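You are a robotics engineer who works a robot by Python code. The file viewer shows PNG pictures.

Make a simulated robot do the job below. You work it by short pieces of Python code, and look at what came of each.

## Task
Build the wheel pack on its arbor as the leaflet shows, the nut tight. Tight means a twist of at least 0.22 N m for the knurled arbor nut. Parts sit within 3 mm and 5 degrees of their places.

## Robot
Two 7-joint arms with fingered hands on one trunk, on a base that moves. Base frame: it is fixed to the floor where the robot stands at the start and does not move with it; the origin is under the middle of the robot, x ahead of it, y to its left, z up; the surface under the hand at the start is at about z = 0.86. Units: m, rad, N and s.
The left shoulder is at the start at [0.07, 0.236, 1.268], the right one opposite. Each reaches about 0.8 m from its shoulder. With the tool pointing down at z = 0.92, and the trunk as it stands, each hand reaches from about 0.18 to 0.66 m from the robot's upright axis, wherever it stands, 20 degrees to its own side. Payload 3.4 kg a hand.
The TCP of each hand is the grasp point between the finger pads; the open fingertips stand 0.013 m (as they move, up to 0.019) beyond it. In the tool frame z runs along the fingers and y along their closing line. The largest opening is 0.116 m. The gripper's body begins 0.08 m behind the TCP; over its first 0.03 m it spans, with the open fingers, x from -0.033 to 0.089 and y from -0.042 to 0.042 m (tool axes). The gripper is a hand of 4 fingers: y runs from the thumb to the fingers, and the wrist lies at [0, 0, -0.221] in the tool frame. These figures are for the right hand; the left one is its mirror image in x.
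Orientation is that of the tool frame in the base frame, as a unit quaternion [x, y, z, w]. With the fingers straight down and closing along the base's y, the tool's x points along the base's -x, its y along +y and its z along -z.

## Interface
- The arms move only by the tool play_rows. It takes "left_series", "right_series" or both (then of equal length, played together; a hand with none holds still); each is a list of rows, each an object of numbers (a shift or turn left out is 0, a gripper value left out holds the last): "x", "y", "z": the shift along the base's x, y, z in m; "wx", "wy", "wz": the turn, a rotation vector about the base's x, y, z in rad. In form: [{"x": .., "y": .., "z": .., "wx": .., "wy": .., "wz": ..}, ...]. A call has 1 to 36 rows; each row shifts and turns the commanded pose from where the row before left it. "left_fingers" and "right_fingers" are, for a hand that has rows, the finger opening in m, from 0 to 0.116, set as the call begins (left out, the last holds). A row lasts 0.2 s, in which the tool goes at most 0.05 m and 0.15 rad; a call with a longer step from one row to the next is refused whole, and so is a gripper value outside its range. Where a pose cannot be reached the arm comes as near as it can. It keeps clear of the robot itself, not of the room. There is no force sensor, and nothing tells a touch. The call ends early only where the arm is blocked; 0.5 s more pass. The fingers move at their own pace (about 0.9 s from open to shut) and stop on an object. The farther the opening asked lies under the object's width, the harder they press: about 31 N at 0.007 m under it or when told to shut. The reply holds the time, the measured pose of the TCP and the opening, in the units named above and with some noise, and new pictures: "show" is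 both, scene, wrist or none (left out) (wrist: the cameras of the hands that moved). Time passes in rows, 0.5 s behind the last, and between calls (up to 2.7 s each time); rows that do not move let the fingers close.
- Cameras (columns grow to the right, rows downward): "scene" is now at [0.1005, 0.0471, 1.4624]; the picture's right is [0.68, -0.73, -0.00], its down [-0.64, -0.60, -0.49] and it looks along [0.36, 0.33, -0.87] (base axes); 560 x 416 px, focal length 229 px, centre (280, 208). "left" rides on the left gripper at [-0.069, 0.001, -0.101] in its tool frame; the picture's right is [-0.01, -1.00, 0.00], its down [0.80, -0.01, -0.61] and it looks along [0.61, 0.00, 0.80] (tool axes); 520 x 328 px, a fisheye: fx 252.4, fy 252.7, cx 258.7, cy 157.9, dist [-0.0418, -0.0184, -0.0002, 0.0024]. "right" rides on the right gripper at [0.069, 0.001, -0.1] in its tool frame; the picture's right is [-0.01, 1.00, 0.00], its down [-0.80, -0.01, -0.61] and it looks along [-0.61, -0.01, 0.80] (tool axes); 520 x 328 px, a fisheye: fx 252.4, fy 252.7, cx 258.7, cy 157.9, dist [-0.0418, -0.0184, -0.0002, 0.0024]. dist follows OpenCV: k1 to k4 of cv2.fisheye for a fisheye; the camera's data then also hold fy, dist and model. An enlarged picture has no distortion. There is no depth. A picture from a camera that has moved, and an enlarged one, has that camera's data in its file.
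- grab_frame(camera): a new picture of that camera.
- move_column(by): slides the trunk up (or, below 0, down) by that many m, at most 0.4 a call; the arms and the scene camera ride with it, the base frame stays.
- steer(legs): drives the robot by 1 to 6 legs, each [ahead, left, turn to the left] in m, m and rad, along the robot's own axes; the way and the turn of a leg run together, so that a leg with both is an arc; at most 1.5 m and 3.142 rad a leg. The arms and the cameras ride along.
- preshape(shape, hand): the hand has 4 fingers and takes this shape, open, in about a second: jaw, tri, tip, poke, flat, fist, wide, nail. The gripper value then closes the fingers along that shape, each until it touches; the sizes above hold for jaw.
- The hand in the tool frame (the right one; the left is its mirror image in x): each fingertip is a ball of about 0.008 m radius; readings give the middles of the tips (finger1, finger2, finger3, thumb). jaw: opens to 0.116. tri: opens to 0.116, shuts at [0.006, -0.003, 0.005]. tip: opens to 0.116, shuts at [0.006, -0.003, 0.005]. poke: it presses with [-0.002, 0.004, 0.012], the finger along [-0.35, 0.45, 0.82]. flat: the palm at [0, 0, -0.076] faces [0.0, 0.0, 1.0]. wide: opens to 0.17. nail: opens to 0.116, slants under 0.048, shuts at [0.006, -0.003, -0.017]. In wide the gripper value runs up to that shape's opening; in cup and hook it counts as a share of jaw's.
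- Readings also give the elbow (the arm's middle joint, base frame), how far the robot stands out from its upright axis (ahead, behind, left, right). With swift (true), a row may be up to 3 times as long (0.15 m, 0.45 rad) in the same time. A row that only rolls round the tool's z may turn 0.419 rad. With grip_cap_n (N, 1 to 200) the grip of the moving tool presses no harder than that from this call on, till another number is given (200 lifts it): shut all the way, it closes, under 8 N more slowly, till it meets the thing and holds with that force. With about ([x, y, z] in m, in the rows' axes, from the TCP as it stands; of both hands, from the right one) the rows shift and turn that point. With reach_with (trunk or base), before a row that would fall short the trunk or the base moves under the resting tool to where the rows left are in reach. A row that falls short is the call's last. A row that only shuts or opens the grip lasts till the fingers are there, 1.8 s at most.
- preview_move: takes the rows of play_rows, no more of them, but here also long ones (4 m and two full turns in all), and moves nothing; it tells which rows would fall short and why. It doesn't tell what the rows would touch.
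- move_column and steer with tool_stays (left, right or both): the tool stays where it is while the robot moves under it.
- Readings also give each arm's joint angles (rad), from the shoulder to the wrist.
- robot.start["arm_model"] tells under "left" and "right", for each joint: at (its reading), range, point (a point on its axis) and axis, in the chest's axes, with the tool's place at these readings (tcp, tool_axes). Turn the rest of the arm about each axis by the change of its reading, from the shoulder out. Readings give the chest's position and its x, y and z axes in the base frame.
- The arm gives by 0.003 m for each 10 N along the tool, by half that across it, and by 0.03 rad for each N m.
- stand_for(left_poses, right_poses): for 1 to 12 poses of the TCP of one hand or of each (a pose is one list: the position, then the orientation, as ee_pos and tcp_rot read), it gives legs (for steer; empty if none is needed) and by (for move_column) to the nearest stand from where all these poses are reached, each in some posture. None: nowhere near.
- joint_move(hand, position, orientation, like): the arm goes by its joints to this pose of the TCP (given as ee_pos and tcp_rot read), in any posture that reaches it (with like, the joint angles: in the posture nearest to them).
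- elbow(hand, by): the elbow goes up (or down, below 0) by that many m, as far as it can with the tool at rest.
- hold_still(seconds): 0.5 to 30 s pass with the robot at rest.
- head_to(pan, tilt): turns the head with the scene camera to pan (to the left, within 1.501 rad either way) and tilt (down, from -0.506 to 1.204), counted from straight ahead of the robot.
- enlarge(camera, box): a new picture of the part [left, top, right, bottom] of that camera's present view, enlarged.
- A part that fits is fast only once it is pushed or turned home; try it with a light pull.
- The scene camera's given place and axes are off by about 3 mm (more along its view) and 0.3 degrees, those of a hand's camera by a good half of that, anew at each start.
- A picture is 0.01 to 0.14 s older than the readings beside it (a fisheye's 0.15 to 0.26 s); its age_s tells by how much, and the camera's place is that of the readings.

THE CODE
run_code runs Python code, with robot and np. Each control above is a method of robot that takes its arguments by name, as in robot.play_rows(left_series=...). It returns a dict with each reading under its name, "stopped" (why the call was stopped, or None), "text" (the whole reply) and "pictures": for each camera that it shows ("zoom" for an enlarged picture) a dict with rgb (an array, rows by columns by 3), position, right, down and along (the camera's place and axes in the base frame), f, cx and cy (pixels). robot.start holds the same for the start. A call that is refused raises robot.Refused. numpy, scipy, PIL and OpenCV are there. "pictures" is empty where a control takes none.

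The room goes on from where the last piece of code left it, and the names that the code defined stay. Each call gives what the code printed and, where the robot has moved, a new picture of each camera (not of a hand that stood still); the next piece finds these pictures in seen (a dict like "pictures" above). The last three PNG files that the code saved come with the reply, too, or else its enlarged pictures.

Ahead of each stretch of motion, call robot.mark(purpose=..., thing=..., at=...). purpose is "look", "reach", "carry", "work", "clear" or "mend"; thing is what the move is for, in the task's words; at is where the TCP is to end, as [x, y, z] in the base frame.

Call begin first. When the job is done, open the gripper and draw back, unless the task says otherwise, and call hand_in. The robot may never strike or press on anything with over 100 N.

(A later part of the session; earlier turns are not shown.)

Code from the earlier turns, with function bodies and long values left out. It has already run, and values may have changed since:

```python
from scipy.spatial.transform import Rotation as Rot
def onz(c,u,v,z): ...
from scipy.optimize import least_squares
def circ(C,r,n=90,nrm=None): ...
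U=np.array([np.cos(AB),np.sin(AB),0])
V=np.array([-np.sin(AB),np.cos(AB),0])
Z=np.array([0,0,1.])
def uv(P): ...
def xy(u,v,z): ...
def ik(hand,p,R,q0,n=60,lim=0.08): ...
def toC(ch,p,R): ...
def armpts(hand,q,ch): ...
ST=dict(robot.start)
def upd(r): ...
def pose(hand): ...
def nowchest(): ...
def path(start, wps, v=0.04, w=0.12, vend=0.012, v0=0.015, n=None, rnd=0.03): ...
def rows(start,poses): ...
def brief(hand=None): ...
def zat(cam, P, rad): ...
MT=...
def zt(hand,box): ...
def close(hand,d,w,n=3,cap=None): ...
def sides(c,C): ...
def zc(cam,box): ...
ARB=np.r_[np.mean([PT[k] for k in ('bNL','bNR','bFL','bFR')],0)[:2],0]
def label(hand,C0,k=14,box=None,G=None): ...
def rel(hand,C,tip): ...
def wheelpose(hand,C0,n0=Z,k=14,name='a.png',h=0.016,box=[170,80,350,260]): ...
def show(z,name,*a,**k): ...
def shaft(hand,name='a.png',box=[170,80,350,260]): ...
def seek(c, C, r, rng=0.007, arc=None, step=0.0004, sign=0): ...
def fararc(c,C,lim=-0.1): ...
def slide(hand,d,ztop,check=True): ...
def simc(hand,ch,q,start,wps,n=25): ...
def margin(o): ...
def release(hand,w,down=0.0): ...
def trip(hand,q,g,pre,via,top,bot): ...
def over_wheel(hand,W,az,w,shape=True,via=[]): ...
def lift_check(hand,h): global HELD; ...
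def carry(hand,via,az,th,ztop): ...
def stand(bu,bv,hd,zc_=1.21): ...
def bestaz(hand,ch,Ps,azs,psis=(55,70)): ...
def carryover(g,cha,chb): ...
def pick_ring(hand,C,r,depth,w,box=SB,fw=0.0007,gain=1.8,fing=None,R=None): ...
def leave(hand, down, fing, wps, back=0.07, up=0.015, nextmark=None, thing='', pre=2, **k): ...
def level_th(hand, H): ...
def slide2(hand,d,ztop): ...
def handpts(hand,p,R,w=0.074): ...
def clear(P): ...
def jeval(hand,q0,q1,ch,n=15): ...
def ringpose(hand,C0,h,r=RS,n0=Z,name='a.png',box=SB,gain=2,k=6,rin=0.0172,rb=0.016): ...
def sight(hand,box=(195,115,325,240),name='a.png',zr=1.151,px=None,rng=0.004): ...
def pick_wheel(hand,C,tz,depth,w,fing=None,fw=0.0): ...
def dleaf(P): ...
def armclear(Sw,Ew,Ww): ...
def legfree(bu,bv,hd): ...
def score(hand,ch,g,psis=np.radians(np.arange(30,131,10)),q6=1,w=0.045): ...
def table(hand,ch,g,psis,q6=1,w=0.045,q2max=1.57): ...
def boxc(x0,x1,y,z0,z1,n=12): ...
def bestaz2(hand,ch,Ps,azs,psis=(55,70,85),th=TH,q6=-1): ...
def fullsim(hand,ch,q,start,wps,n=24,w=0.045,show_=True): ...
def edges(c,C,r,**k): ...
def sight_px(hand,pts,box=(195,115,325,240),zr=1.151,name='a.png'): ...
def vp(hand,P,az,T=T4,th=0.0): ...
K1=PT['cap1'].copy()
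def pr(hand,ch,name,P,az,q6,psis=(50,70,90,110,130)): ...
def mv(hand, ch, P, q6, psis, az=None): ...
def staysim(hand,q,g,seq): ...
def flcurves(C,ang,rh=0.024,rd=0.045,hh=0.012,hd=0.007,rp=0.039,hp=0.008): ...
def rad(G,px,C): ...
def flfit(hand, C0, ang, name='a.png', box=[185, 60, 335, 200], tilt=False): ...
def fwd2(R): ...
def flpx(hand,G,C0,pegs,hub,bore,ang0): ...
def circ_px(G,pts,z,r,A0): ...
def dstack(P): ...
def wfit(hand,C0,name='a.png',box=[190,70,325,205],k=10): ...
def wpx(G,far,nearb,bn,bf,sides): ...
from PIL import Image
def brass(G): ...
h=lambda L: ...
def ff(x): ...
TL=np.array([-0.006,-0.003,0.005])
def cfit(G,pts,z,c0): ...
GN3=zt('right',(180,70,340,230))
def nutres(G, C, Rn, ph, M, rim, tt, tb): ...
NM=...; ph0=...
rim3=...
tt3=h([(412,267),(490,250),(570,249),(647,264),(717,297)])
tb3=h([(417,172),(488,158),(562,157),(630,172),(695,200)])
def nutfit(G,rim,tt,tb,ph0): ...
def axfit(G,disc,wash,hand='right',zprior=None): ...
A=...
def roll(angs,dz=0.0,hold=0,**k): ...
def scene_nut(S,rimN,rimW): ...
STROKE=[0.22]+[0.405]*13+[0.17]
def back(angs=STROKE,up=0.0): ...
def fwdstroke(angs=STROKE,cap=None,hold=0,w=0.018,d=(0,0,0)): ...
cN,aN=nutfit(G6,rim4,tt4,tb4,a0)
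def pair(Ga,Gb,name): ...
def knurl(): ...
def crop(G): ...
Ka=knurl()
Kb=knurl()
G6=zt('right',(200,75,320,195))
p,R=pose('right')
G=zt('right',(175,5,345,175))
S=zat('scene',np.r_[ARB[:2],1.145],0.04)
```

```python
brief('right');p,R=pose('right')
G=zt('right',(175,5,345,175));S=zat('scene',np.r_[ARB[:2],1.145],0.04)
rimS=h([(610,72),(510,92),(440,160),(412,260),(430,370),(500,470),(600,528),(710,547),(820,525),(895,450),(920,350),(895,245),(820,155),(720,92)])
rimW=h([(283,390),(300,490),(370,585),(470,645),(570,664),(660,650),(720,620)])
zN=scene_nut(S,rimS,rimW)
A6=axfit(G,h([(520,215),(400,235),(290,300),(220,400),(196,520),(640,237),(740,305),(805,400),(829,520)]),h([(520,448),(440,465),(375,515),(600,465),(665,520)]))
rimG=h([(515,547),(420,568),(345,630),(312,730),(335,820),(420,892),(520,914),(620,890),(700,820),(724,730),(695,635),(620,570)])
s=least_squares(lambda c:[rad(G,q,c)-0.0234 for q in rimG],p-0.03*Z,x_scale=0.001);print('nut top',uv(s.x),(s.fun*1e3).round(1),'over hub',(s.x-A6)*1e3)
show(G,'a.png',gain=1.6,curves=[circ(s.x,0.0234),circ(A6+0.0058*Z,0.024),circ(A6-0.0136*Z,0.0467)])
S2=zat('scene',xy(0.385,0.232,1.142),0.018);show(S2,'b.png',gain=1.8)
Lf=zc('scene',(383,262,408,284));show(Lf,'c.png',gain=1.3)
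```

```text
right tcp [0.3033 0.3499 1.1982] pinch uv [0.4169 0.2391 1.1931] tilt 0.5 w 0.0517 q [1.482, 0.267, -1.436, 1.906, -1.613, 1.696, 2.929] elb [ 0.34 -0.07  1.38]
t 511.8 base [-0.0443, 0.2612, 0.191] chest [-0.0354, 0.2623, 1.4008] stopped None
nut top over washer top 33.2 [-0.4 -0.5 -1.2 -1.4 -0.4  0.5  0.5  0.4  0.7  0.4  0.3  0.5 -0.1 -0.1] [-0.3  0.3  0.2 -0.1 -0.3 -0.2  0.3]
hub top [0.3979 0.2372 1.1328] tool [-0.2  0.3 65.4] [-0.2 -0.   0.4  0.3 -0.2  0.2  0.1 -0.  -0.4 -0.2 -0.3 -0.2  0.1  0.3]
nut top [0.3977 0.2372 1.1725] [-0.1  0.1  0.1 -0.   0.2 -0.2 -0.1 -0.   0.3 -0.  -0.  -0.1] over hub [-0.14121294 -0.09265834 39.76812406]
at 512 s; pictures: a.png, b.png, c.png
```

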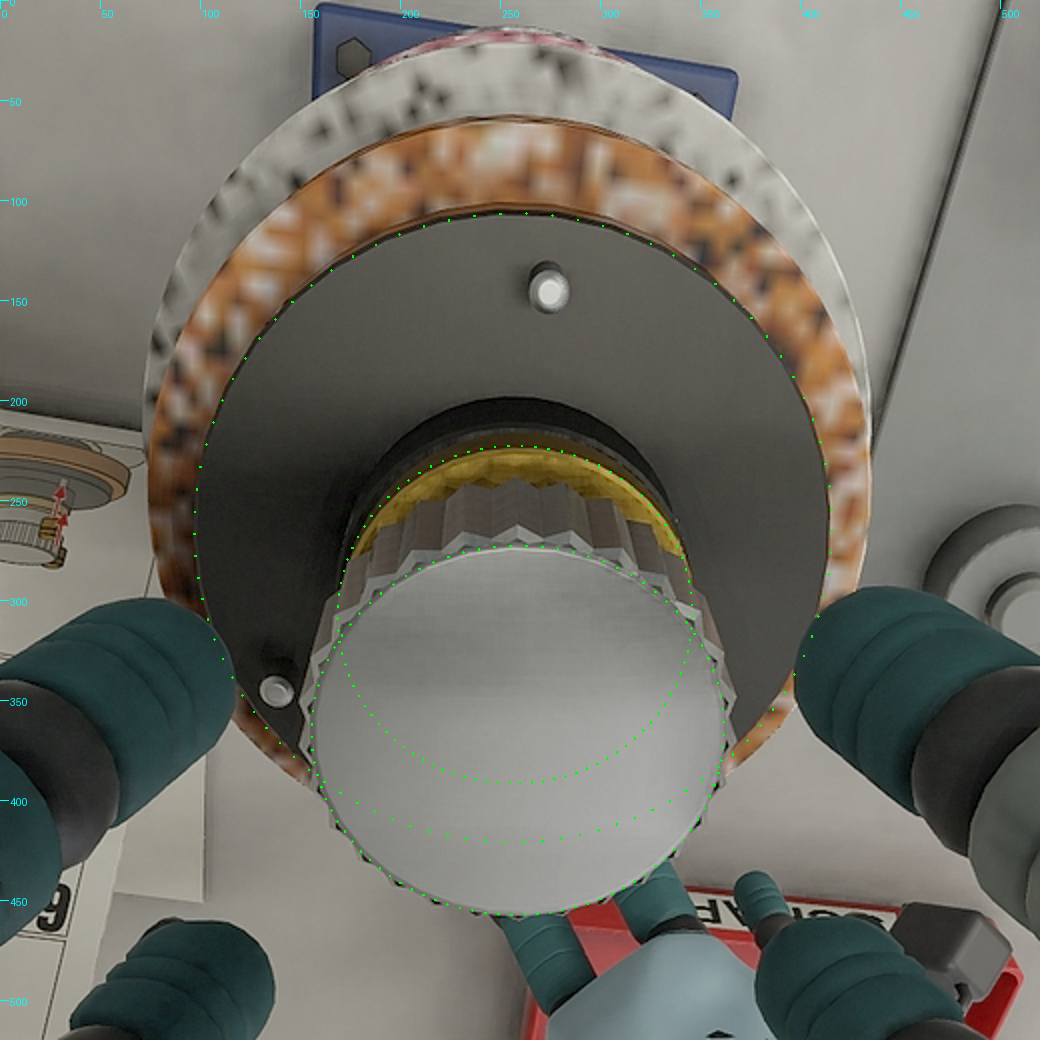

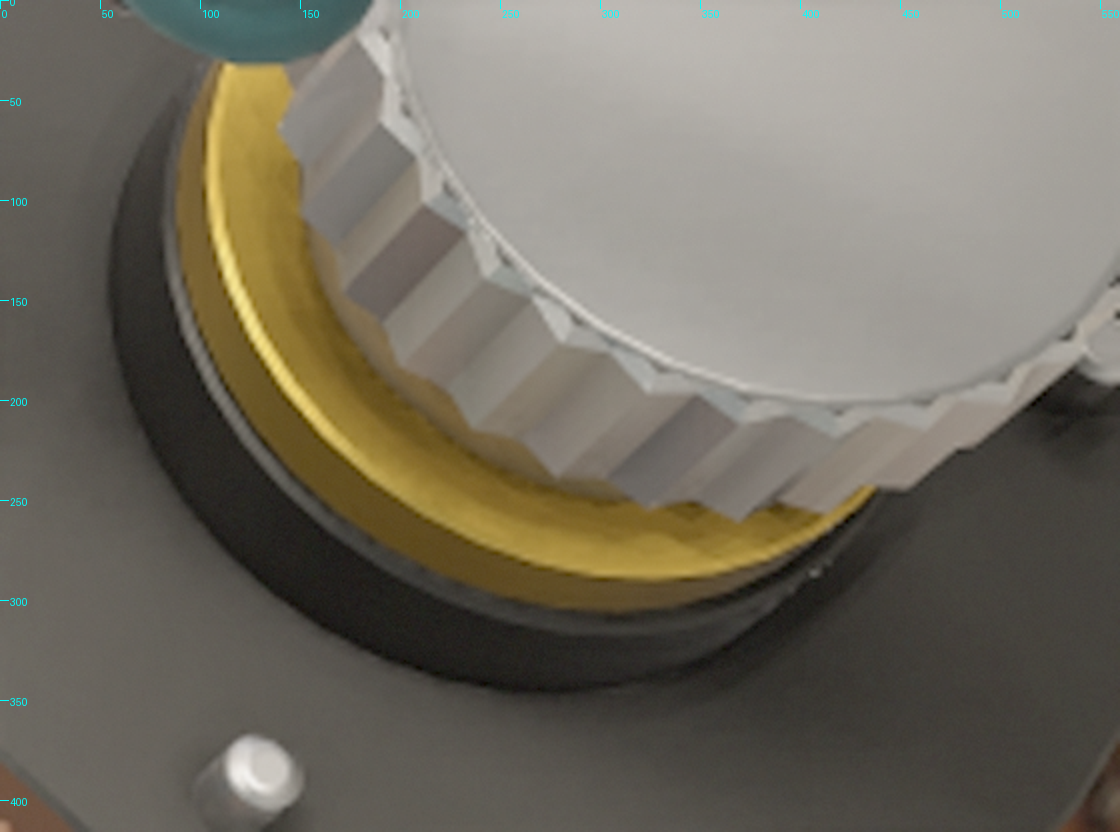

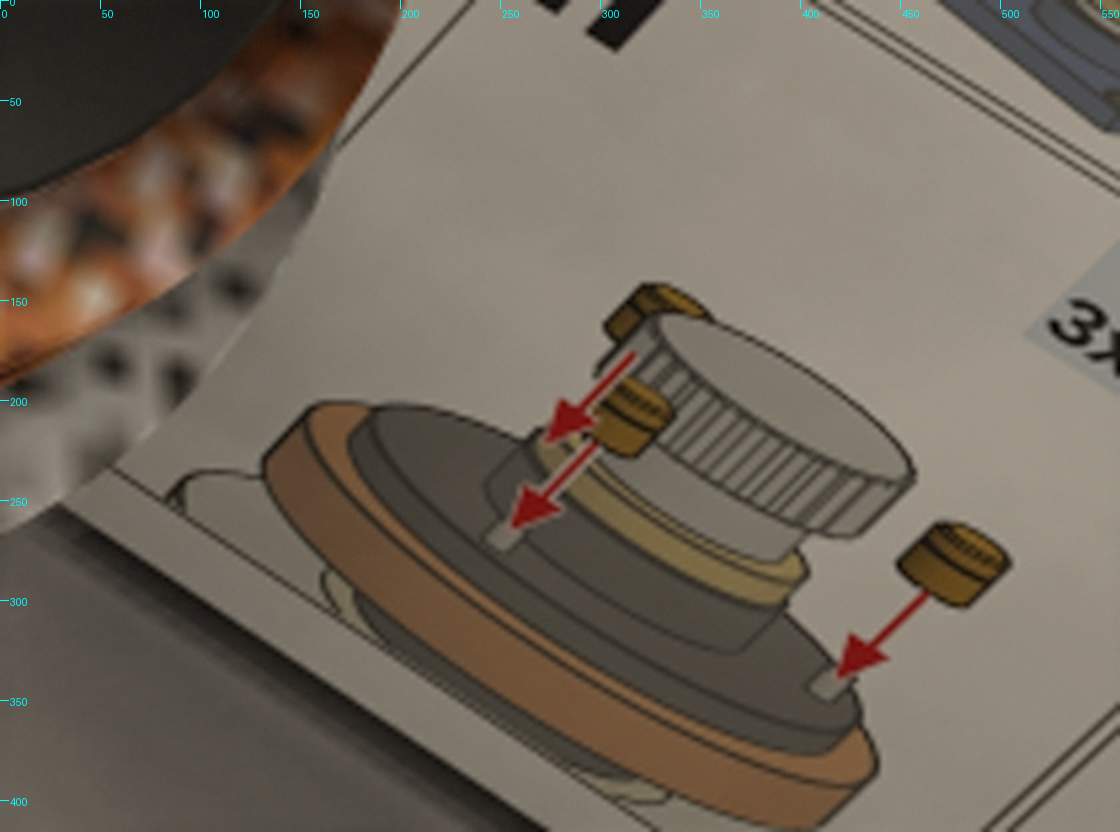

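```python
def bigcrop(G,box,name,k=8,gain=1.5,stretch=True):
    a=G['rgb'][box[1]:box[3],box[0]:box[2]].astype(float)
    if stretch: a=(a-np.percentile(a,1))/(np.percentile(a,97)-np.percentile(a,1))
    else: a=a/255
    Image.fromarray((255*a.clip(0,1)**(1/gain)).astype(np.uint8)).resize(((box[2]-box[0])*k,(box[3]-box[1])*k),Image.BICUBIC).save(name)
bigcrop(GN3,(195,60,335,120),'a.png',gain=1.0)
bigcrop(S2,(130,90,350,280),'b.png',k=5,gain=1.0)
```

```text
at 512 s; pictures: a.png, b.png
```

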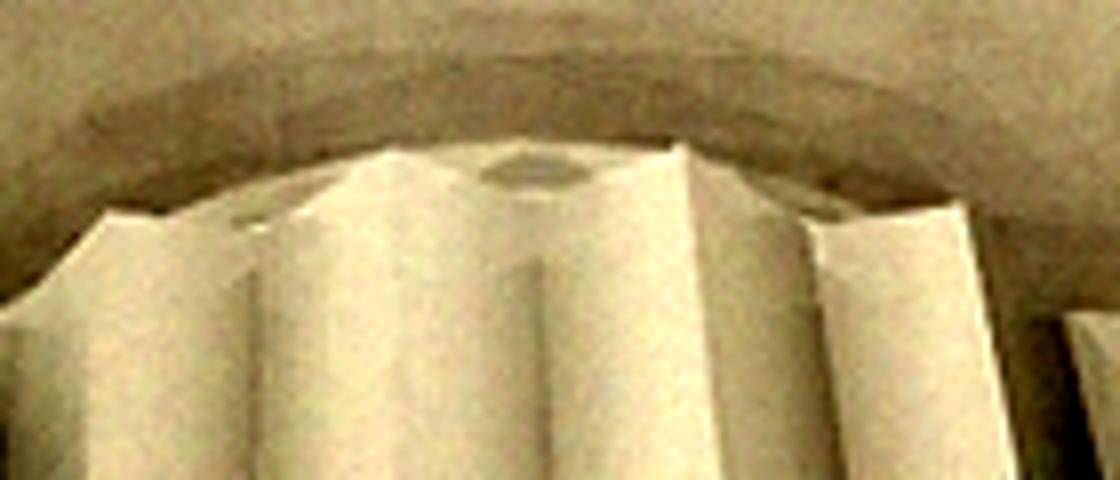

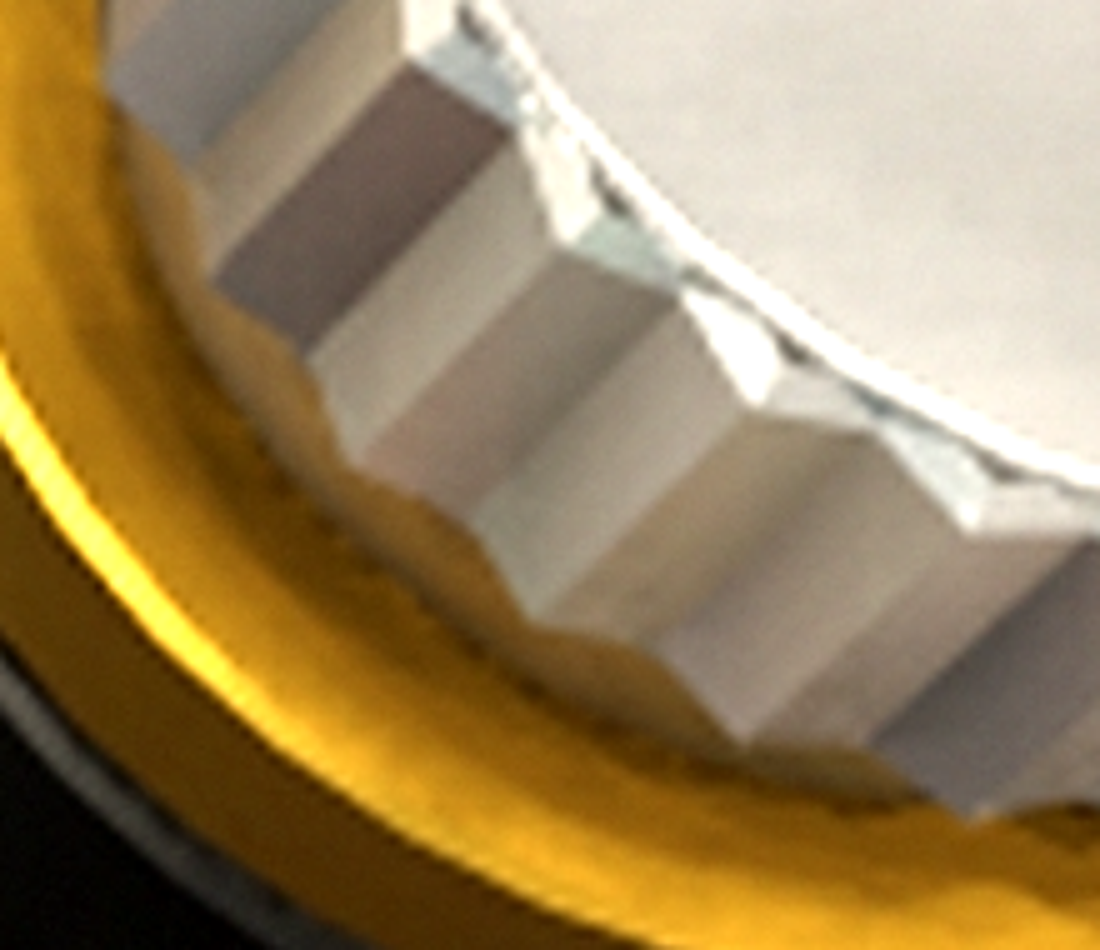

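```python
c3=[(195+a/8,60+b/8) for a,b in [(530,140),(240,187),(830,195),(170,212)]]
cS=[(130+a/5,90+b/5) for a,b in [(135,210),(215,365),(340,525),(440,615),(550,700),(700,760),(860,795)]]
C0=onz(GN3,264,260,0.9225)
s3=least_squares(lambda x:nutres(GN3,x[:3],Rot.from_rotvec([x[3],x[4],0]).as_matrix(),x[5],NM,rim3,tt3,tb3),[*C0,0,0,ph0],x_scale=[1e-3]*3+[.01]*3);print(s3.x,abs(s3.fun).max())
Rn3=Rot.from_rotvec([s3.x[3],s3.x[4],0]).as_matrix()
def rad_at(G,q,C,Rn,dep):
    o=Rn.T@(G['position']-C);d=Rn.T@(onz(G,*q,G['position'][2]-0.1)-G['position']);P=o+d*(-dep-o[2])/d[2];return np.hypot(*P[:2])
# scene: nut pose from the full top rim (S) ; teeth from S2
sS=least_squares(lambda c:[rad(S,q,c)-0.0234 for q in rimS]+[(c[2]-1.171)*0.3],[A[0],A[1],1.171],x_scale=0.001);print(uv(sS.x),(sS.fun*1e3).round(1))
ttS=[(130+a/5,90+b/5) for a,b in [(410,58),(565,245),(757,405),(970,530)]];tbS=[(130+a/5,90+b/5) for a,b in [(213,283),(355,463),(533,620),(742,742)]]
print('teeth r top',[round(rad_at(S2,q,sS.x,np.eye(3),NM[2])*1e3,2) for q in ttS],'bottom',[round(rad_at(S2,q,sS.x,np.eye(3),NM[3])*1e3,2) for q in tbS],NM)
print('GN3 teeth bottom',[round(rad_at(GN3,q,s3.x[:3],Rn3,NM[3])*1e3,2) for q in tb3])
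for dep in (0.028,0.030,0.032,0.034):
    print(dep,'hand',np.round([rad_at(GN3,q,s3.x[:3],Rn3,dep)*1e3 for q in c3],2),'scene',np.round([rad_at(S2,q,sS.x,np.eye(3),dep)*1e3 for q in cS],2))
sW=least_squares(lambda c:[rad(S,q,np.r_[sS.x[:2],c[0]])-0.024 for q in rimW],[1.137]);print('washer rim below nut top',sS.x[2]-sW.x[0],(sW.fun*1e3).round(1))
```

```text
[0.27826598 0.17220737 0.92268785 0.01281464 0.00942639 1.84032061] 1.6864087419176457
[0.3997 0.2354 1.1704] [ 0.1  0.2 -0.5 -0.8 -0.1  0.6  0.2 -0.2 -0.1 -0.4 -0.3  0.1 -0.1  0.2 -0.2]
teeth r top [np.float64(25.09), np.float64(25.01), np.float64(24.96), np.float64(25.05)] bottom [np.float64(24.89), np.float64(24.93), np.float64(25.02), np.float64(25.04)] [ 0.02338291  0.02508672  0.00096876  0.01698977 -0.22223604]
GN3 teeth bottom [np.float64(25.14), np.float64(24.98), np.float64(25.02), np.float64(24.98), np.float64(25.11)]
0.028 hand [20.49 20.42 20.27 20.41] scene [20.66 20.67 20.77 20.8  21.05 20.73 20.39]
0.03 hand [19.66 19.64 19.51 19.66] scene [19.79 19.69 19.73 19.77 20.05 19.8  19.57]
0.032 hand [18.83 18.86 18.76 18.91] scene [18.93 18.72 18.7  18.74 19.06 18.88 18.78]
0.034 hand [18.   18.09 18.03 18.18] scene [18.09 17.76 17.67 17.71 18.07 17.98 18.02]
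washer rim below nut top 0.03382784019467966 [ 0.4  0.7  0.3 -0.3 -0.8 -0.9 -0.5]
at 512 s; pictures: none, as the robot has not moved
```

```python
def phase(G,tt,tb,rim,C0):
    a0=np.arctan2(*(onz(G,*tt[0],C0[2]-0.001)-C0)[1::-1])
    s=least_squares(lambda x:np.r_[nutres(G,x[:3],np.eye(3),x[3],NM,rim,tt,tb),(x[2]-C0[2])*3000],[*C0,a0],x_scale=[1e-3]*3+[.01])
    cam=np.arctan2(*(np.cross(Z,G['right'])[1::-1]))
    return s.x,abs(s.fun).max()
Cn=np.r_[A6[:2],1.172]
ka=lambda L:[(a/2,b/2+140) for a,b in L];kb=lambda L:[(a/2,(b-480)/2+140) for a,b in L]
xa,e=phase(Ka,ka([(340,343),(437,312),(538,300),(640,311),(732,342)]),ka([(355,231),(442,199),(533,190),(624,200),(707,229)]),ka([(538,334),(400,355),(670,357),(280,418),(790,420)]),Cn);print('Ka',xa,e)
xb,e=phase(Kb,kb([(180,846),(278,818),(380,809),(481,821),(573,855)]),kb([(216,731),(302,703),(393,696),(484,709),(570,740)]),kb([(380,841),(250,858),(510,868),(130,920),(630,935)]),Cn);print('Kb',xb,e)
xn,e=phase(G,h([(413,543),(465,529),(520,525),(572,531),(622,548)]),h([(420,498),(467,483),(517,478),(566,484),(612,499)]),rimG,Cn);print('now',xn,e)
P=abs(NM[4]);print('pitch',P)
print('turn in the last stroke mod tooth',(xa[3]-xb[3])%P,'hand turned mod tooth',sum(STROKE)%P,' since then',(xb[3]-xn[3]+P/2)%P-P/2)
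for g_ in (Ka,Kb,G): print(np.arctan2(g_['right'][1],g_['right'][0]))
```

```text
Ka [ 0.3050428   0.34901939  1.17229231 -2.87797943] 1.6767652661661145
Kb [ 0.30273598  0.34913887  1.17196495 -2.25214579] 1.7581339011583375
now [ 0.30262224  0.3504053   1.17254196 -2.2465732 ] 2.9978580883689006
pitch 0.22223603691177288
turn in the last stroke mod tooth 0.04087446243709722 hand turned mod tooth 0.09909907720567832  since then -0.005572584202917952
1.3932857161516845
2.0420302293748867
2.0226777184364915
at 512 s; pictures: none, as the robot has not moved
```

```python
robot.mark(purpose='reach',thing='brass cap',at=vp('left',np.r_[K1[:2],0.869],-3.8,TL)[0].tolist())
upd(robot.preshape(shape='tip',hand='left'));brief('left');print(ST['left_fingertips'],ST['left_grip_width'])
g=robot.grab_frame(camera='left')['pictures']['left'];Image.fromarray(g['rgb']).resize((1040,656)).save('l.png')
p,R=pose('left');GK=zat('left',K1,0.015);GK['position']=p+R@MT['left'];show(GK,'a.png',gain=1.2,curves=[circ(K1,0.0064)])
S=zat('scene',K1+0.04*Z,0.09);show(S,'b.png',gain=1.3,pts=[K1])
```

```text
left tcp [0.4388 0.4757 0.9401] pinch uv [0.5815 0.3015 0.9351] tilt 0.2 w 0.1157 q [1.091, 0.403, -1.599, 1.192, 1.222, -1.21, -1.234] elb [0.39 0.53 1.28]
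t 512.7 base [-0.0443, 0.2612, 0.191] chest [-0.0357, 0.2626, 1.4008] stopped None
[[-0.0188, 0.0654, 0.0045], [0.0185, 0.0658, 0.0057], [0.0185, -0.0654, 0.0044], [-0.019, -0.0645, 0.0053]] 0.1157
at 513 s; pictures: scene, left, l.png, a.png, b.png
```

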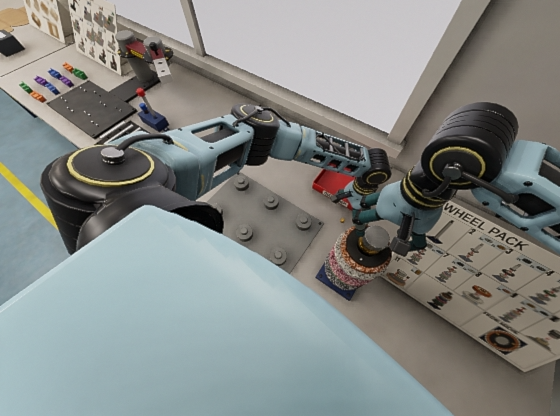

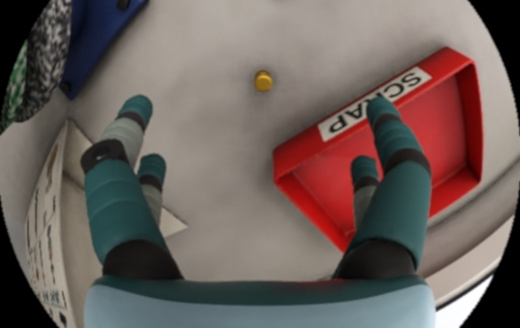

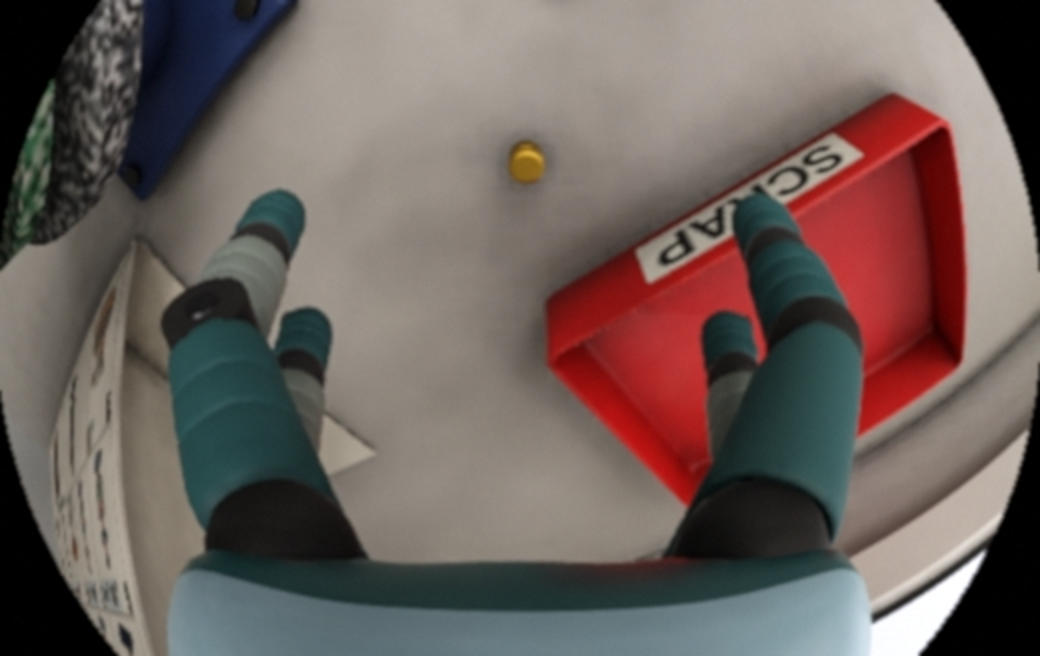

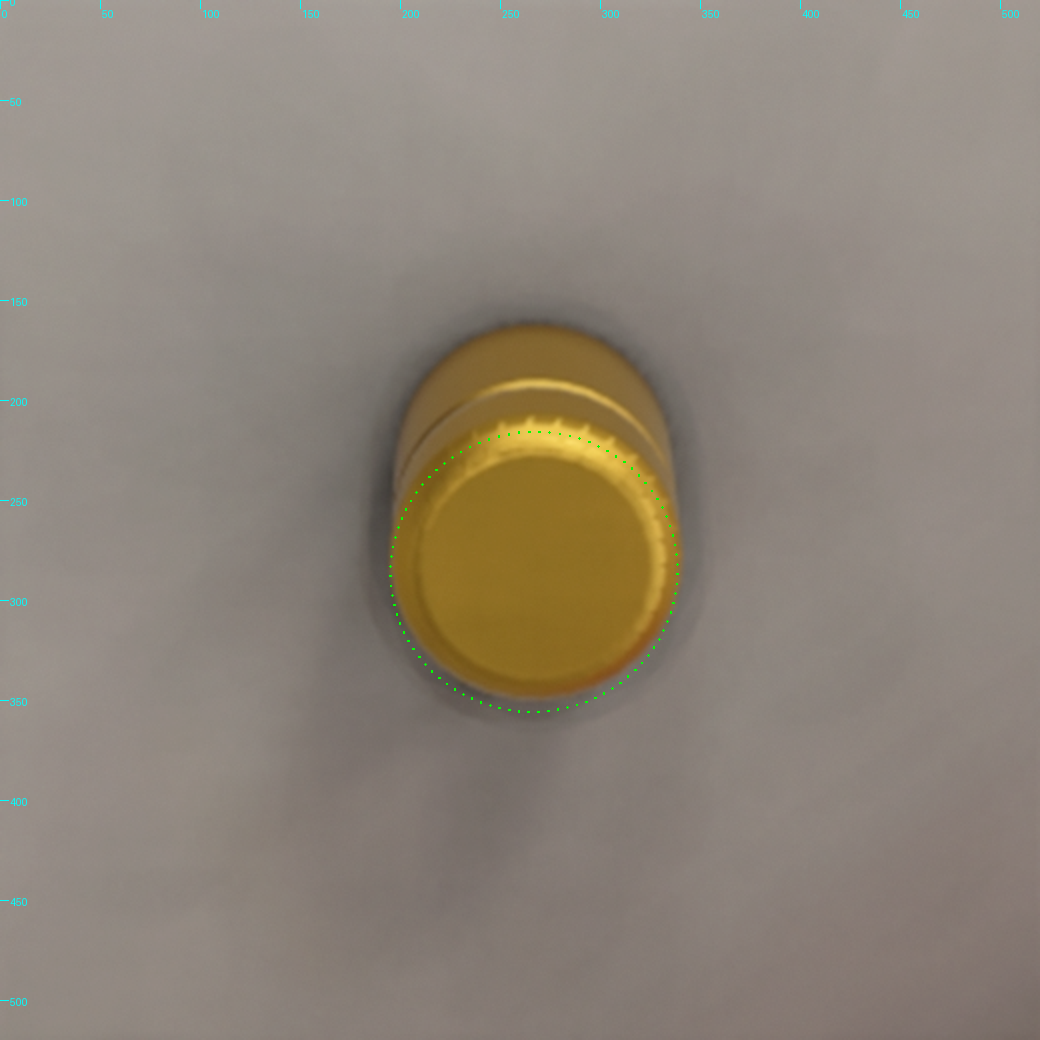

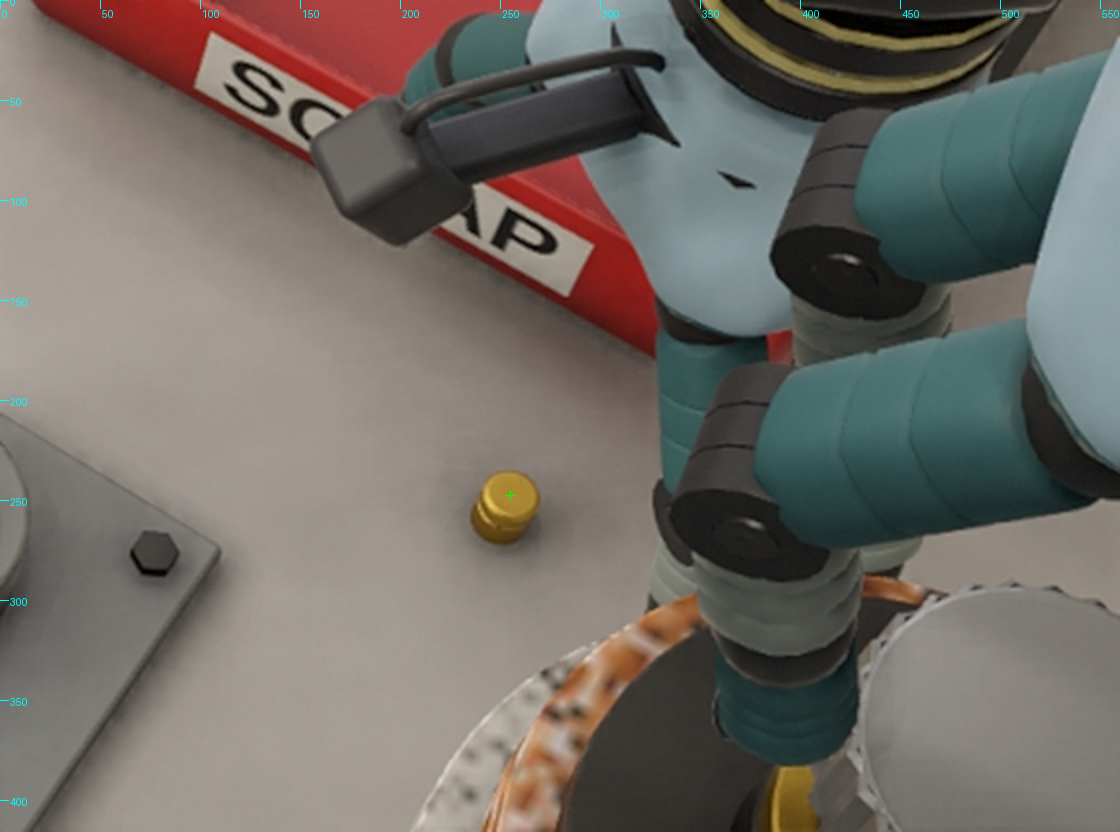

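```python
print('plate corner',uv(onz(S,110,274,0.869)),uv(onz(S,110,274,0.864)),'edges',uv(onz(S,20,400,0.869)),uv(onz(S,2,208,0.869)))
print('tray foot',uv(onz(S,325,177,0.861)),uv(onz(S,60,38,0.861)))
# cap: top flat, chamfer foot, bottom; triangulate with the scene view
flat=h([(537,452),(460,480),(420,565),(460,655),(537,681),(615,655),(652,565),(615,480)])
cs=least_squares(lambda x:[rad(GK,q,np.r_[x[:2],0.875])-x[2] for q in flat],[*K1[:2],0.005]);print(uv(np.r_[cs.x[:2],0.875]),cs.x[2],cs.fun.round(5))
for z in (0.872,0.875,0.878): print(z,uv(onz(GK,536/2,566/2,z)),uv(onz(S,510/2,494/2,z)))
Ct=np.r_[cs.x[:2],0.875]
print('outer r',[round(rad(GK,q,Ct-0.0012*Z)*1e3,2) for q in h([(537,697),(390,560),(680,560)])])
for hh in (0.011,0.012,0.013,0.014,0.015): print(hh,[round(rad(GK,q,Ct-hh*Z)*1e3,2) for q in h([(535,323),(450,353),(620,353),(400,440),(670,440)])])
```

```text
plate corner [0.5157 0.3663 0.869 ] [0.5183 0.3668 0.864 ] edges [0.441  0.3677 0.869 ] [0.516  0.4234 0.869 ]
tray foot [0.6213 0.3106 0.861 ] [0.6159 0.4512 0.861 ]
[0.5623 0.3201 0.875 ] 0.0051521743757009285 [ 0.00001  0.00003 -0.00004  0.00001 -0.00004  0.00011 -0.0001   0.00002]
0.872 [0.5631 0.3196 0.872 ] [0.5637 0.3196 0.872 ]
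0.875 [0.5621 0.3202 0.875 ] [0.562  0.3195 0.875 ]
0.878 [0.5612 0.3208 0.878 ] [0.5603 0.3194 0.878 ]
outer r [np.float64(6.36), np.float64(6.45), np.float64(6.33)]
0.011 [np.float64(7.17), np.float64(6.99), np.float64(6.97), np.float64(6.45), np.float64(6.48)]
0.012 [np.float64(6.85), np.float64(6.73), np.float64(6.72), np.float64(6.37), np.float64(6.44)]
0.013 [np.float64(6.54), np.float64(6.47), np.float64(6.48), np.float64(6.32), np.float64(6.41)]
0.014 [np.float64(6.22), np.float64(6.22), np.float64(6.25), np.float64(6.29), np.float64(6.4)]
0.015 [np.float64(5.91), np.float64(5.98), np.float64(6.02), np.float64(6.27), np.float64(6.41)]
at 513 s; pictures: none, as the robot has not moved
```

```python
TC={'left':np.array([0.019,0,0.0045]),'right':np.array([-0.019,0,0.0045])}
K1=xy(0.5622,0.3199,0.8745);K2=xy(0.247,-0.224,0.873)
AX=xy(0.3987,0.2365,1.118)
def pegpos(deg,z): return AX*[1,1,0]+0.039*(np.cos(np.radians(deg))*U+np.sin(np.radians(deg))*V)+z*Z
ch=nowchest()
wl=[vp('left',K1+0.018*Z,-3.3,TC['left'])]
ql=fullsim('left',ch,np.array(ST['left_joint angles']),pose('left'),wl)
g1=vp('left',K1-0.004*Z,-3.3,TC['left'])
wl2=[vp('left',K1+0.12*Z+0.005*V,-3.5,TC['left']),vp('left',xy(0.50,0.335,1.17),-3.5,TC['left']),vp('left',xy(0.38,0.305,1.17),-3.3,TC['left']),vp('left',pegpos(180,1.155),-3.14,TC['left'])]
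fullsim('left',ch,ql,g1,wl2);print([round(dstack(handpts('left',*x,w=0.04)),3) for x in path(g1,wl2,n=14)])
p,R=pose('right')
for az in (-1.05,-1.6,-2.2):
    wr=[(p+0.012*Z-0.03*V,R),vp('right',xy(0.30,-0.05,1.10),(az-2.98)/2-0.0,TC['right']),vp('right',K2+0.035*Z,az,TC['right'])]
    print(az);qr=fullsim('right',ch,np.array(ST['right_joint angles']),(p,R),wr)
    wr2=[vp('right',xy(0.27,-0.17,1.0),az,TC['right']),vp('right',xy(0.38,0.11,1.17),-1.05,TC['right']),vp('right',pegpos(300,1.155),-1.05,TC['right'])]
    fullsim('right',ch,qr,wr[-1],wr2)
```

```text
marg/ok/q2max (0.8, True, 0.41) min|q6| 1.14 clear 0.090 at 23 elbow v 0.53 [ 0.98  0.41 -1.59  1.17  1.14 -1.14 -0.73]
  marg/ok/q2max (0.21, True, 0.78) min|q6| 1.12 clear 0.090 at 0 elbow v 0.53 [ 1.33  0.4  -1.46  2.2   1.4  -1.71  0.33]
[np.float64(0.027), np.float64(0.034), np.float64(0.043), np.float64(0.047), np.float64(0.047), np.float64(0.04), np.float64(0.034), np.float64(0.046), np.float64(0.037), np.float64(0.014), np.float64(0.0), np.float64(0.0), np.float64(0.015), np.float64(0.025)]
-1.05
  marg/ok/q2max (0.03, False, 1.7) min|q6| 0.68 clear 0.155 at 23 elbow v -0.26 [ 0.91  1.55 -1.83  1.78 -1.86  0.68 -0.28]
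  marg/ok/q2max (0.14, True, 1.69) min|q6| 0.71 clear 0.135 at 23 elbow v -0.26 [ 1.38  0.41 -1.45  1.9  -1.72  1.67  0.82]
-1.6
  marg/ok/q2max (0.03, False, 1.72) min|q6| 0.66 clear 0.170 at 21 elbow v -0.26 [ 0.86  1.58 -1.8   1.8  -1.86  0.66  0.26]
  marg/ok/q2max (0.13, True, 1.72) min|q6| 0.69 clear 0.135 at 23 elbow v -0.26 [ 1.36  0.41 -1.42  1.9  -1.74  1.69  0.81]
-2.2
  marg/ok/q2max (0.03, False, 1.73) min|q6| 0.64 clear 0.175 at 22 elbow v -0.26 [ 0.81  1.6  -1.77  1.83 -1.89  0.64  0.89]
  marg/ok/q2max (0.11, True, 1.75) min|q6| 0.67 clear 0.135 at 23 elbow v -0.26 [ 1.33  0.41 -1.4   1.9  -1.76  1.71  0.81]
at 513 s; pictures: none, as the robot has not moved
```

```python
def trace(hand,q,start,wps,n=16,ch=None):
    ch=ch or nowchest()
    for p_,R_ in path(start,wps,n=n,rnd=0.05):
        q,ok=ik(hand,*toC(ch,p_,R_),q,lim=0.03);P,t=armpts(hand,q,ch);print(uv(p_).round(3),q.round(2),ok,'elb',uv(P[3]).round(2),'stack %.3f leaf %.3f'%(dstack(handpts(hand,p_,R_,w=0.045)),dleaf(handpts(hand,p_,R_,w=0.045)).min()))
    return q
az=-1.3
wr=[(p+0.008*Z-0.06*V,R),vp('right',xy(0.36,-0.03,1.09),-2.1,TC['right']),vp('right',xy(0.27,-0.2,0.96),az-0.15,TC['right']),vp('right',K2+0.03*Z,az,TC['right'])]
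qr=trace('right',np.array(ST['right_joint angles']),(p,R),wr)
rw=rows((p,R),path((p,R),wr,v=0.042,rnd=0.05));print(len(rw),robot.preview_move(right_series=rw)['text'])
o=table('right',ch,wr[-1],np.arange(0,360,15),q2max=3)
for a in zip(*o): print(a[0].round(2),a[1].round(2),a[3].round(0),uv(a[4]).round(2))
```

```text
[0.398 0.214 1.201] [ 1.48  0.34 -1.42  1.95 -1.6   1.7   2.9 ] True elb [ 0.34 -0.08  1.38] stack 0.020 leaf 0.194
[0.396 0.177 1.199] [ 1.47  0.48 -1.41  2.04 -1.6   1.71  2.81] True elb [ 0.32 -0.12  1.38] stack 0.017 leaf 0.191
[0.39  0.14  1.188] [ 1.44  0.63 -1.42  2.13 -1.61  1.69  2.65] True elb [ 0.3  -0.15  1.37] stack 0.021 leaf 0.186
[0.383 0.105 1.17 ] [ 1.41  0.77 -1.44  2.21 -1.65  1.65  2.44] True elb [ 0.28 -0.18  1.37] stack 0.046 leaf 0.180
[0.375 0.07  1.153] [ 1.37  0.91 -1.46  2.27 -1.69  1.61  2.22] True elb [ 0.24 -0.21  1.37] stack 0.059 leaf 0.174
[0.368 0.036 1.136] [ 1.34  1.05 -1.49  2.31 -1.74  1.56  1.98] True elb [ 0.21 -0.23  1.37] stack 0.092 leaf 0.169
[0.36  0.001 1.118] [ 1.31  1.19 -1.52  2.33 -1.78  1.5   1.73] True elb [ 0.18 -0.24  1.37] stack 0.130 leaf 0.165
[ 0.352 -0.034  1.1  ] [ 1.27  1.31 -1.55  2.32 -1.82  1.43  1.48] True elb [ 0.14 -0.25  1.37] stack 0.171 leaf 0.162
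[ 0.34  -0.069  1.077] [ 1.23  1.43 -1.59  2.31 -1.86  1.34  1.23] True elb [ 0.11 -0.26  1.38] stack 0.211 leaf 0.161
[ 0.324 -0.104  1.051] [ 1.18  1.53 -1.64  2.27 -1.9   1.23  0.98] True elb [ 0.09 -0.26  1.38] stack 0.243 leaf 0.161
[ 0.309 -0.139  1.025] [ 1.13  1.6  -1.69  2.21 -1.92  1.12  0.74] True elb [ 0.07 -0.26  1.39] stack 0.278 leaf 0.163
[ 0.293 -0.174  0.999] [ 1.08  1.64 -1.74  2.12 -1.92  1.    0.5 ] True elb [ 0.06 -0.26  1.39] stack 0.317 leaf 0.165
[ 0.277 -0.206  0.97 ] [ 1.04  1.65 -1.79  2.   -1.9   0.89  0.26] True elb [ 0.05 -0.26  1.39] stack 0.353 leaf 0.163
[ 0.265 -0.226  0.943] [ 1.    1.61 -1.83  1.9  -1.88  0.78  0.11] True elb [ 0.06 -0.26  1.39] stack 0.373 leaf 0.159
[ 0.257 -0.237  0.921] [ 0.96  1.58 -1.87  1.82 -1.87  0.71  0.02] True elb [ 0.07 -0.26  1.38] stack 0.383 leaf 0.158
[ 0.252 -0.242  0.908] [ 0.95  1.55 -1.89  1.77 -1.86  0.66 -0.04] True elb [ 0.07 -0.26  1.37] stack 0.389 leaf 0.160
19 every row is in reach
right fingertips at the last pose, as now bent (base frame): [[0.299, -0.186, 0.902], [0.278, -0.154, 0.902], [0.335, -0.116, 0.902], [0.355, -0.147, 0.902]]
[-0.06 -0.07  0.87  1.77 -3.14  1.67 -1.27] -0.28 0.0 [0.09 0.01 1.13]
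[-0.21  0.08  0.71  1.77 -2.94  1.66 -1.08] -0.08 15.0 [ 0.05 -0.02  1.13]
[-0.34  0.25  0.58  1.77 -2.75  1.6  -0.89] 0.11 30.0 [ 0.01 -0.06  1.15]
[-0.45  0.43  0.46  1.77 -2.58  1.51 -0.72] 0.28 45.0 [-0.01 -0.1   1.17]
[-0.54  0.63  0.35  1.77 -2.42  1.4  -0.57] 0.44 60.0 [-0.02 -0.14  1.2 ]
[-0.63  0.83  0.26  1.77 -2.28  1.26 -0.43] 0.52 75.0 [-0.02 -0.18  1.24]
[-0.7   1.04  0.16  1.77 -2.14  1.1  -0.3 ] 0.45 90.0 [-0.01 -0.21  1.28]
[-0.76  1.25  0.05  1.77 -2.02  0.94 -0.19] 0.4 105.0 [ 0.01 -0.23  1.32]
[-0.71  1.46 -0.15  1.77 -1.91  0.76 -0.09] 0.44 120.0 [ 0.05 -0.25  1.36]
[ 1.96  1.47 -2.97  1.77 -1.8   0.57 -0.01] -0.41 135.0 [ 0.09 -0.26  1.39]
[ 2.03  1.26  3.1   1.77 -1.69  0.38  0.07] -0.53 150.0 [ 0.14 -0.25  1.41]
[ 1.97  1.05  2.99  1.77 -1.55  0.19  0.1 ] -0.42 165.0 [ 0.19 -0.24  1.43]
[ 1.9   0.84  2.89  1.77  0.12  0.02 -1.39] -0.33 180.0 [ 0.23 -0.21  1.43]
[ 1.82  0.64  2.79  1.77  1.55  0.2  -2.65] -0.23 195.0 [ 0.28 -0.18  1.43]
[ 1.72  0.44  2.69  1.77  1.7   0.39 -2.61] -0.12 210.0 [ 0.31 -0.14  1.41]
[ 1.61  0.26  2.57  1.77  1.81  0.58 -2.54] -0.01 225.0 [ 0.33 -0.1   1.39]
[ 1.48  0.09  2.44  1.77  1.92  0.76 -2.45] 0.13 240.0 [ 0.35 -0.06  1.35]
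[ 1.34 -0.06  2.28  1.77  2.03  0.94 -2.35] 0.28 255.0 [ 0.34 -0.02  1.32]
[ 1.16 -0.19  2.11  1.77  2.15  1.11 -2.24] 0.22 270.0 [0.33 0.01 1.28]
[ 0.97 -0.28  1.91  1.77  2.28  1.26 -2.11] 0.13 285.0 [0.31 0.04 1.24]
[ 0.75 -0.32  1.69  1.77  2.42  1.4  -1.97] 0.08 300.0 [0.27 0.05 1.2 ]
[ 0.53 -0.32  1.46  1.77  2.58  1.51 -1.82] 0.08 315.0 [0.23 0.06 1.17]
[ 0.31 -0.28  1.24  1.77  2.76  1.6  -1.65] 0.1 330.0 [0.18 0.05 1.15]
[ 0.12 -0.19  1.04  1.77  2.95  1.66 -1.46] -0.09 345.0 [0.13 0.04 1.13]
[ 3.08 -3.07 -2.28  1.77 -3.14  1.67 -1.27] -2.67 0.0 [0.09 0.01 1.13]
[ 2.81  2.89 -2.56  1.77 -2.75  1.6  -0.89] -0.33 30.0 [ 0.01 -0.06  1.15]
[ 2.69  2.71 -2.68  1.77 -2.58  1.51 -0.72] -0.14 45.0 [-0.01 -0.1   1.17]
[ 2.6   2.51 -2.79  1.77 -2.42  1.4  -0.57] -0.22 60.0 [-0.02 -0.14  1.2 ]
[ 2.51  2.31 -2.89  1.77 -2.28  1.26 -0.43] -0.32 75.0 [-0.02 -0.18  1.24]
[ 2.44  2.11 -2.98  1.77 -2.14  1.1  -0.3 ] -0.42 90.0 [-0.01 -0.21  1.28]
[ 2.39  1.9  -3.09  1.77 -2.02  0.94 -0.19] -0.52 105.0 [ 0.01 -0.23  1.32]
[ 2.43  1.68  3.    1.77 -1.91  0.76 -0.09] -0.43 120.0 [ 0.05 -0.25  1.36]
[-1.18  1.67  0.17  1.77 -1.8   0.57 -0.01] -0.03 135.0 [ 0.09 -0.26  1.39]
[-1.12  1.88 -0.05  1.77 -1.69  0.38  0.07] 0.04 150.0 [ 0.14 -0.25  1.41]
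[-1.17  2.09 -0.15  1.77 -1.55  0.19  0.1 ] -0.02 165.0 [ 0.19 -0.24  1.43]
[-1.24  2.3  -0.25  1.77  0.12  0.02 -1.39] -0.09 180.0 [ 0.23 -0.21  1.43]
[-1.32  2.5  -0.35  1.77  1.55  0.2  -2.65] -0.17 195.0 [ 0.28 -0.18  1.43]
[-1.42  2.7  -0.45  1.77  1.7   0.39 -2.61] -0.27 210.0 [ 0.31 -0.14  1.41]
[-1.53  2.88 -0.57  1.77  1.81  0.58 -2.54] -0.38 225.0 [ 0.33 -0.1   1.39]
[-1.81 -3.08 -0.86  1.77  2.03  0.94 -2.35] -2.68 255.0 [ 0.34 -0.02  1.32]
[-1.98 -2.96 -1.03  1.77  2.15  1.11 -2.24] -2.55 270.0 [0.33 0.01 1.28]
[-2.17 -2.87 -1.23  1.77  2.28  1.26 -2.11] -2.46 285.0 [0.31 0.04 1.24]
[-2.39 -2.82 -1.45  1.77  2.42  1.4  -1.97] -2.42 300.0 [0.27 0.05 1.2 ]
[-2.61 -2.82 -1.68  1.77  2.58  1.51 -1.82] -2.42 315.0 [0.23 0.06 1.17]
[-2.83 -2.86 -1.9   1.77  2.76  1.6  -1.65] -2.46 330.0 [0.18 0.05 1.15]
[-3.03 -2.95 -2.1   1.77  2.95  1.66 -1.46] -2.55 345.0 [0.13 0.04 1.13]
at 513 s; pictures: scene
```

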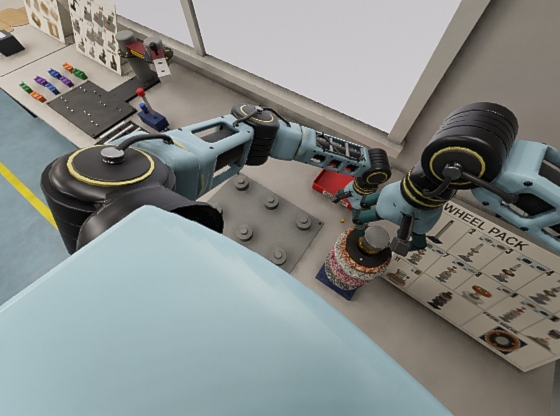

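```python
def go2(wl,wr,lf=None,rf=None,cap=None,hold=0,kl={},kr={},prel=0,prer=0):
    a=[dict(x=0.)]*prel+rows(pose('left'),path(pose('left'),wl,**kl));b=[dict(x=0.)]*prer+rows(pose('right'),path(pose('right'),wr,**kr));n=max(len(a),len(b))+hold
    a+=[dict(x=0.)]*(n-len(a));b+=[dict(x=0.)]*(n-len(b))
    t=robot.preview_move(left_series=a,right_series=b)['text']
    if 'short' in t or 'every row is in reach' not in t: print('NOT MOVED',t);return
    k={}
    if lf is not None: k['left_fingers']=lf
    if rf is not None: k['right_fingers']=rf
    if cap is not None: k['grip_cap_n']=cap
    r=upd(robot.play_rows(left_series=a,right_series=b,**k))
    if r['stopped']: print('STOPPED',r['text'])
    return r
upd(robot.preshape(shape='jaw',hand='left'))
robot.mark(purpose='reach',thing='brass caps',at=vp('left',K1-0.004*Z,-3.3,TC['left'])[0].tolist())
go2(wl,wr,lf=0.026,rf=0.026,cap=200,hold=1,kl=dict(v=0.015,w=0.08,vend=0.006),kr=dict(v=0.042,rnd=0.05,vend=0.008),prel=2)
brief();print(ST['left_fingertips'],ST['right_fingertips'])
def zk(hand,P,r=0.02):
    G=zat(hand,P,r);p,R=pose(hand);G['position']=p+R@MT[hand];return G
GK=zk('left',K1,0.03);show(GK,'a.png',gain=1.2,curves=[circ(K1,0.0051)])
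GK2=zk('right',K2,0.03);show(GK2,'b.png',gain=1.3,curves=[circ(K2,0.0051)])
```

```text
left tcp [0.4133 0.476  0.8982] pinch uv [0.561  0.3184 0.8932] tilt 0.3 w 0.0246 q [0.976, 0.407, -1.573, 1.175, 1.129, -1.155, -0.738] elb [0.37 0.53 1.25]
right tcp [ 0.3141 -0.1519  0.9085] pinch uv [ 0.2452 -0.2248  0.9036] tilt 0.4 w 0.0257 q [0.843, 1.555, -1.785, 1.775, -1.854, 0.653, -0.042] elb [ 0.06 -0.26  1.37]
t 518.6 base [-0.0443, 0.2612, 0.191] chest [-0.0374, 0.2584, 1.402] stopped None
[[-0.0193, 0.0207, 0.0054], [0.0189, 0.0205, 0.0045], [0.0184, -0.0208, 0.0046], [-0.0191, -0.021, 0.0054]] [[0.0192, 0.0199, 0.0035], [-0.0182, 0.0212, 0.0045], [-0.0185, -0.0214, 0.0052], [0.0183, -0.0207, 0.0048]]
at 519 s; pictures: scene, right, left, a.png, b.png
```

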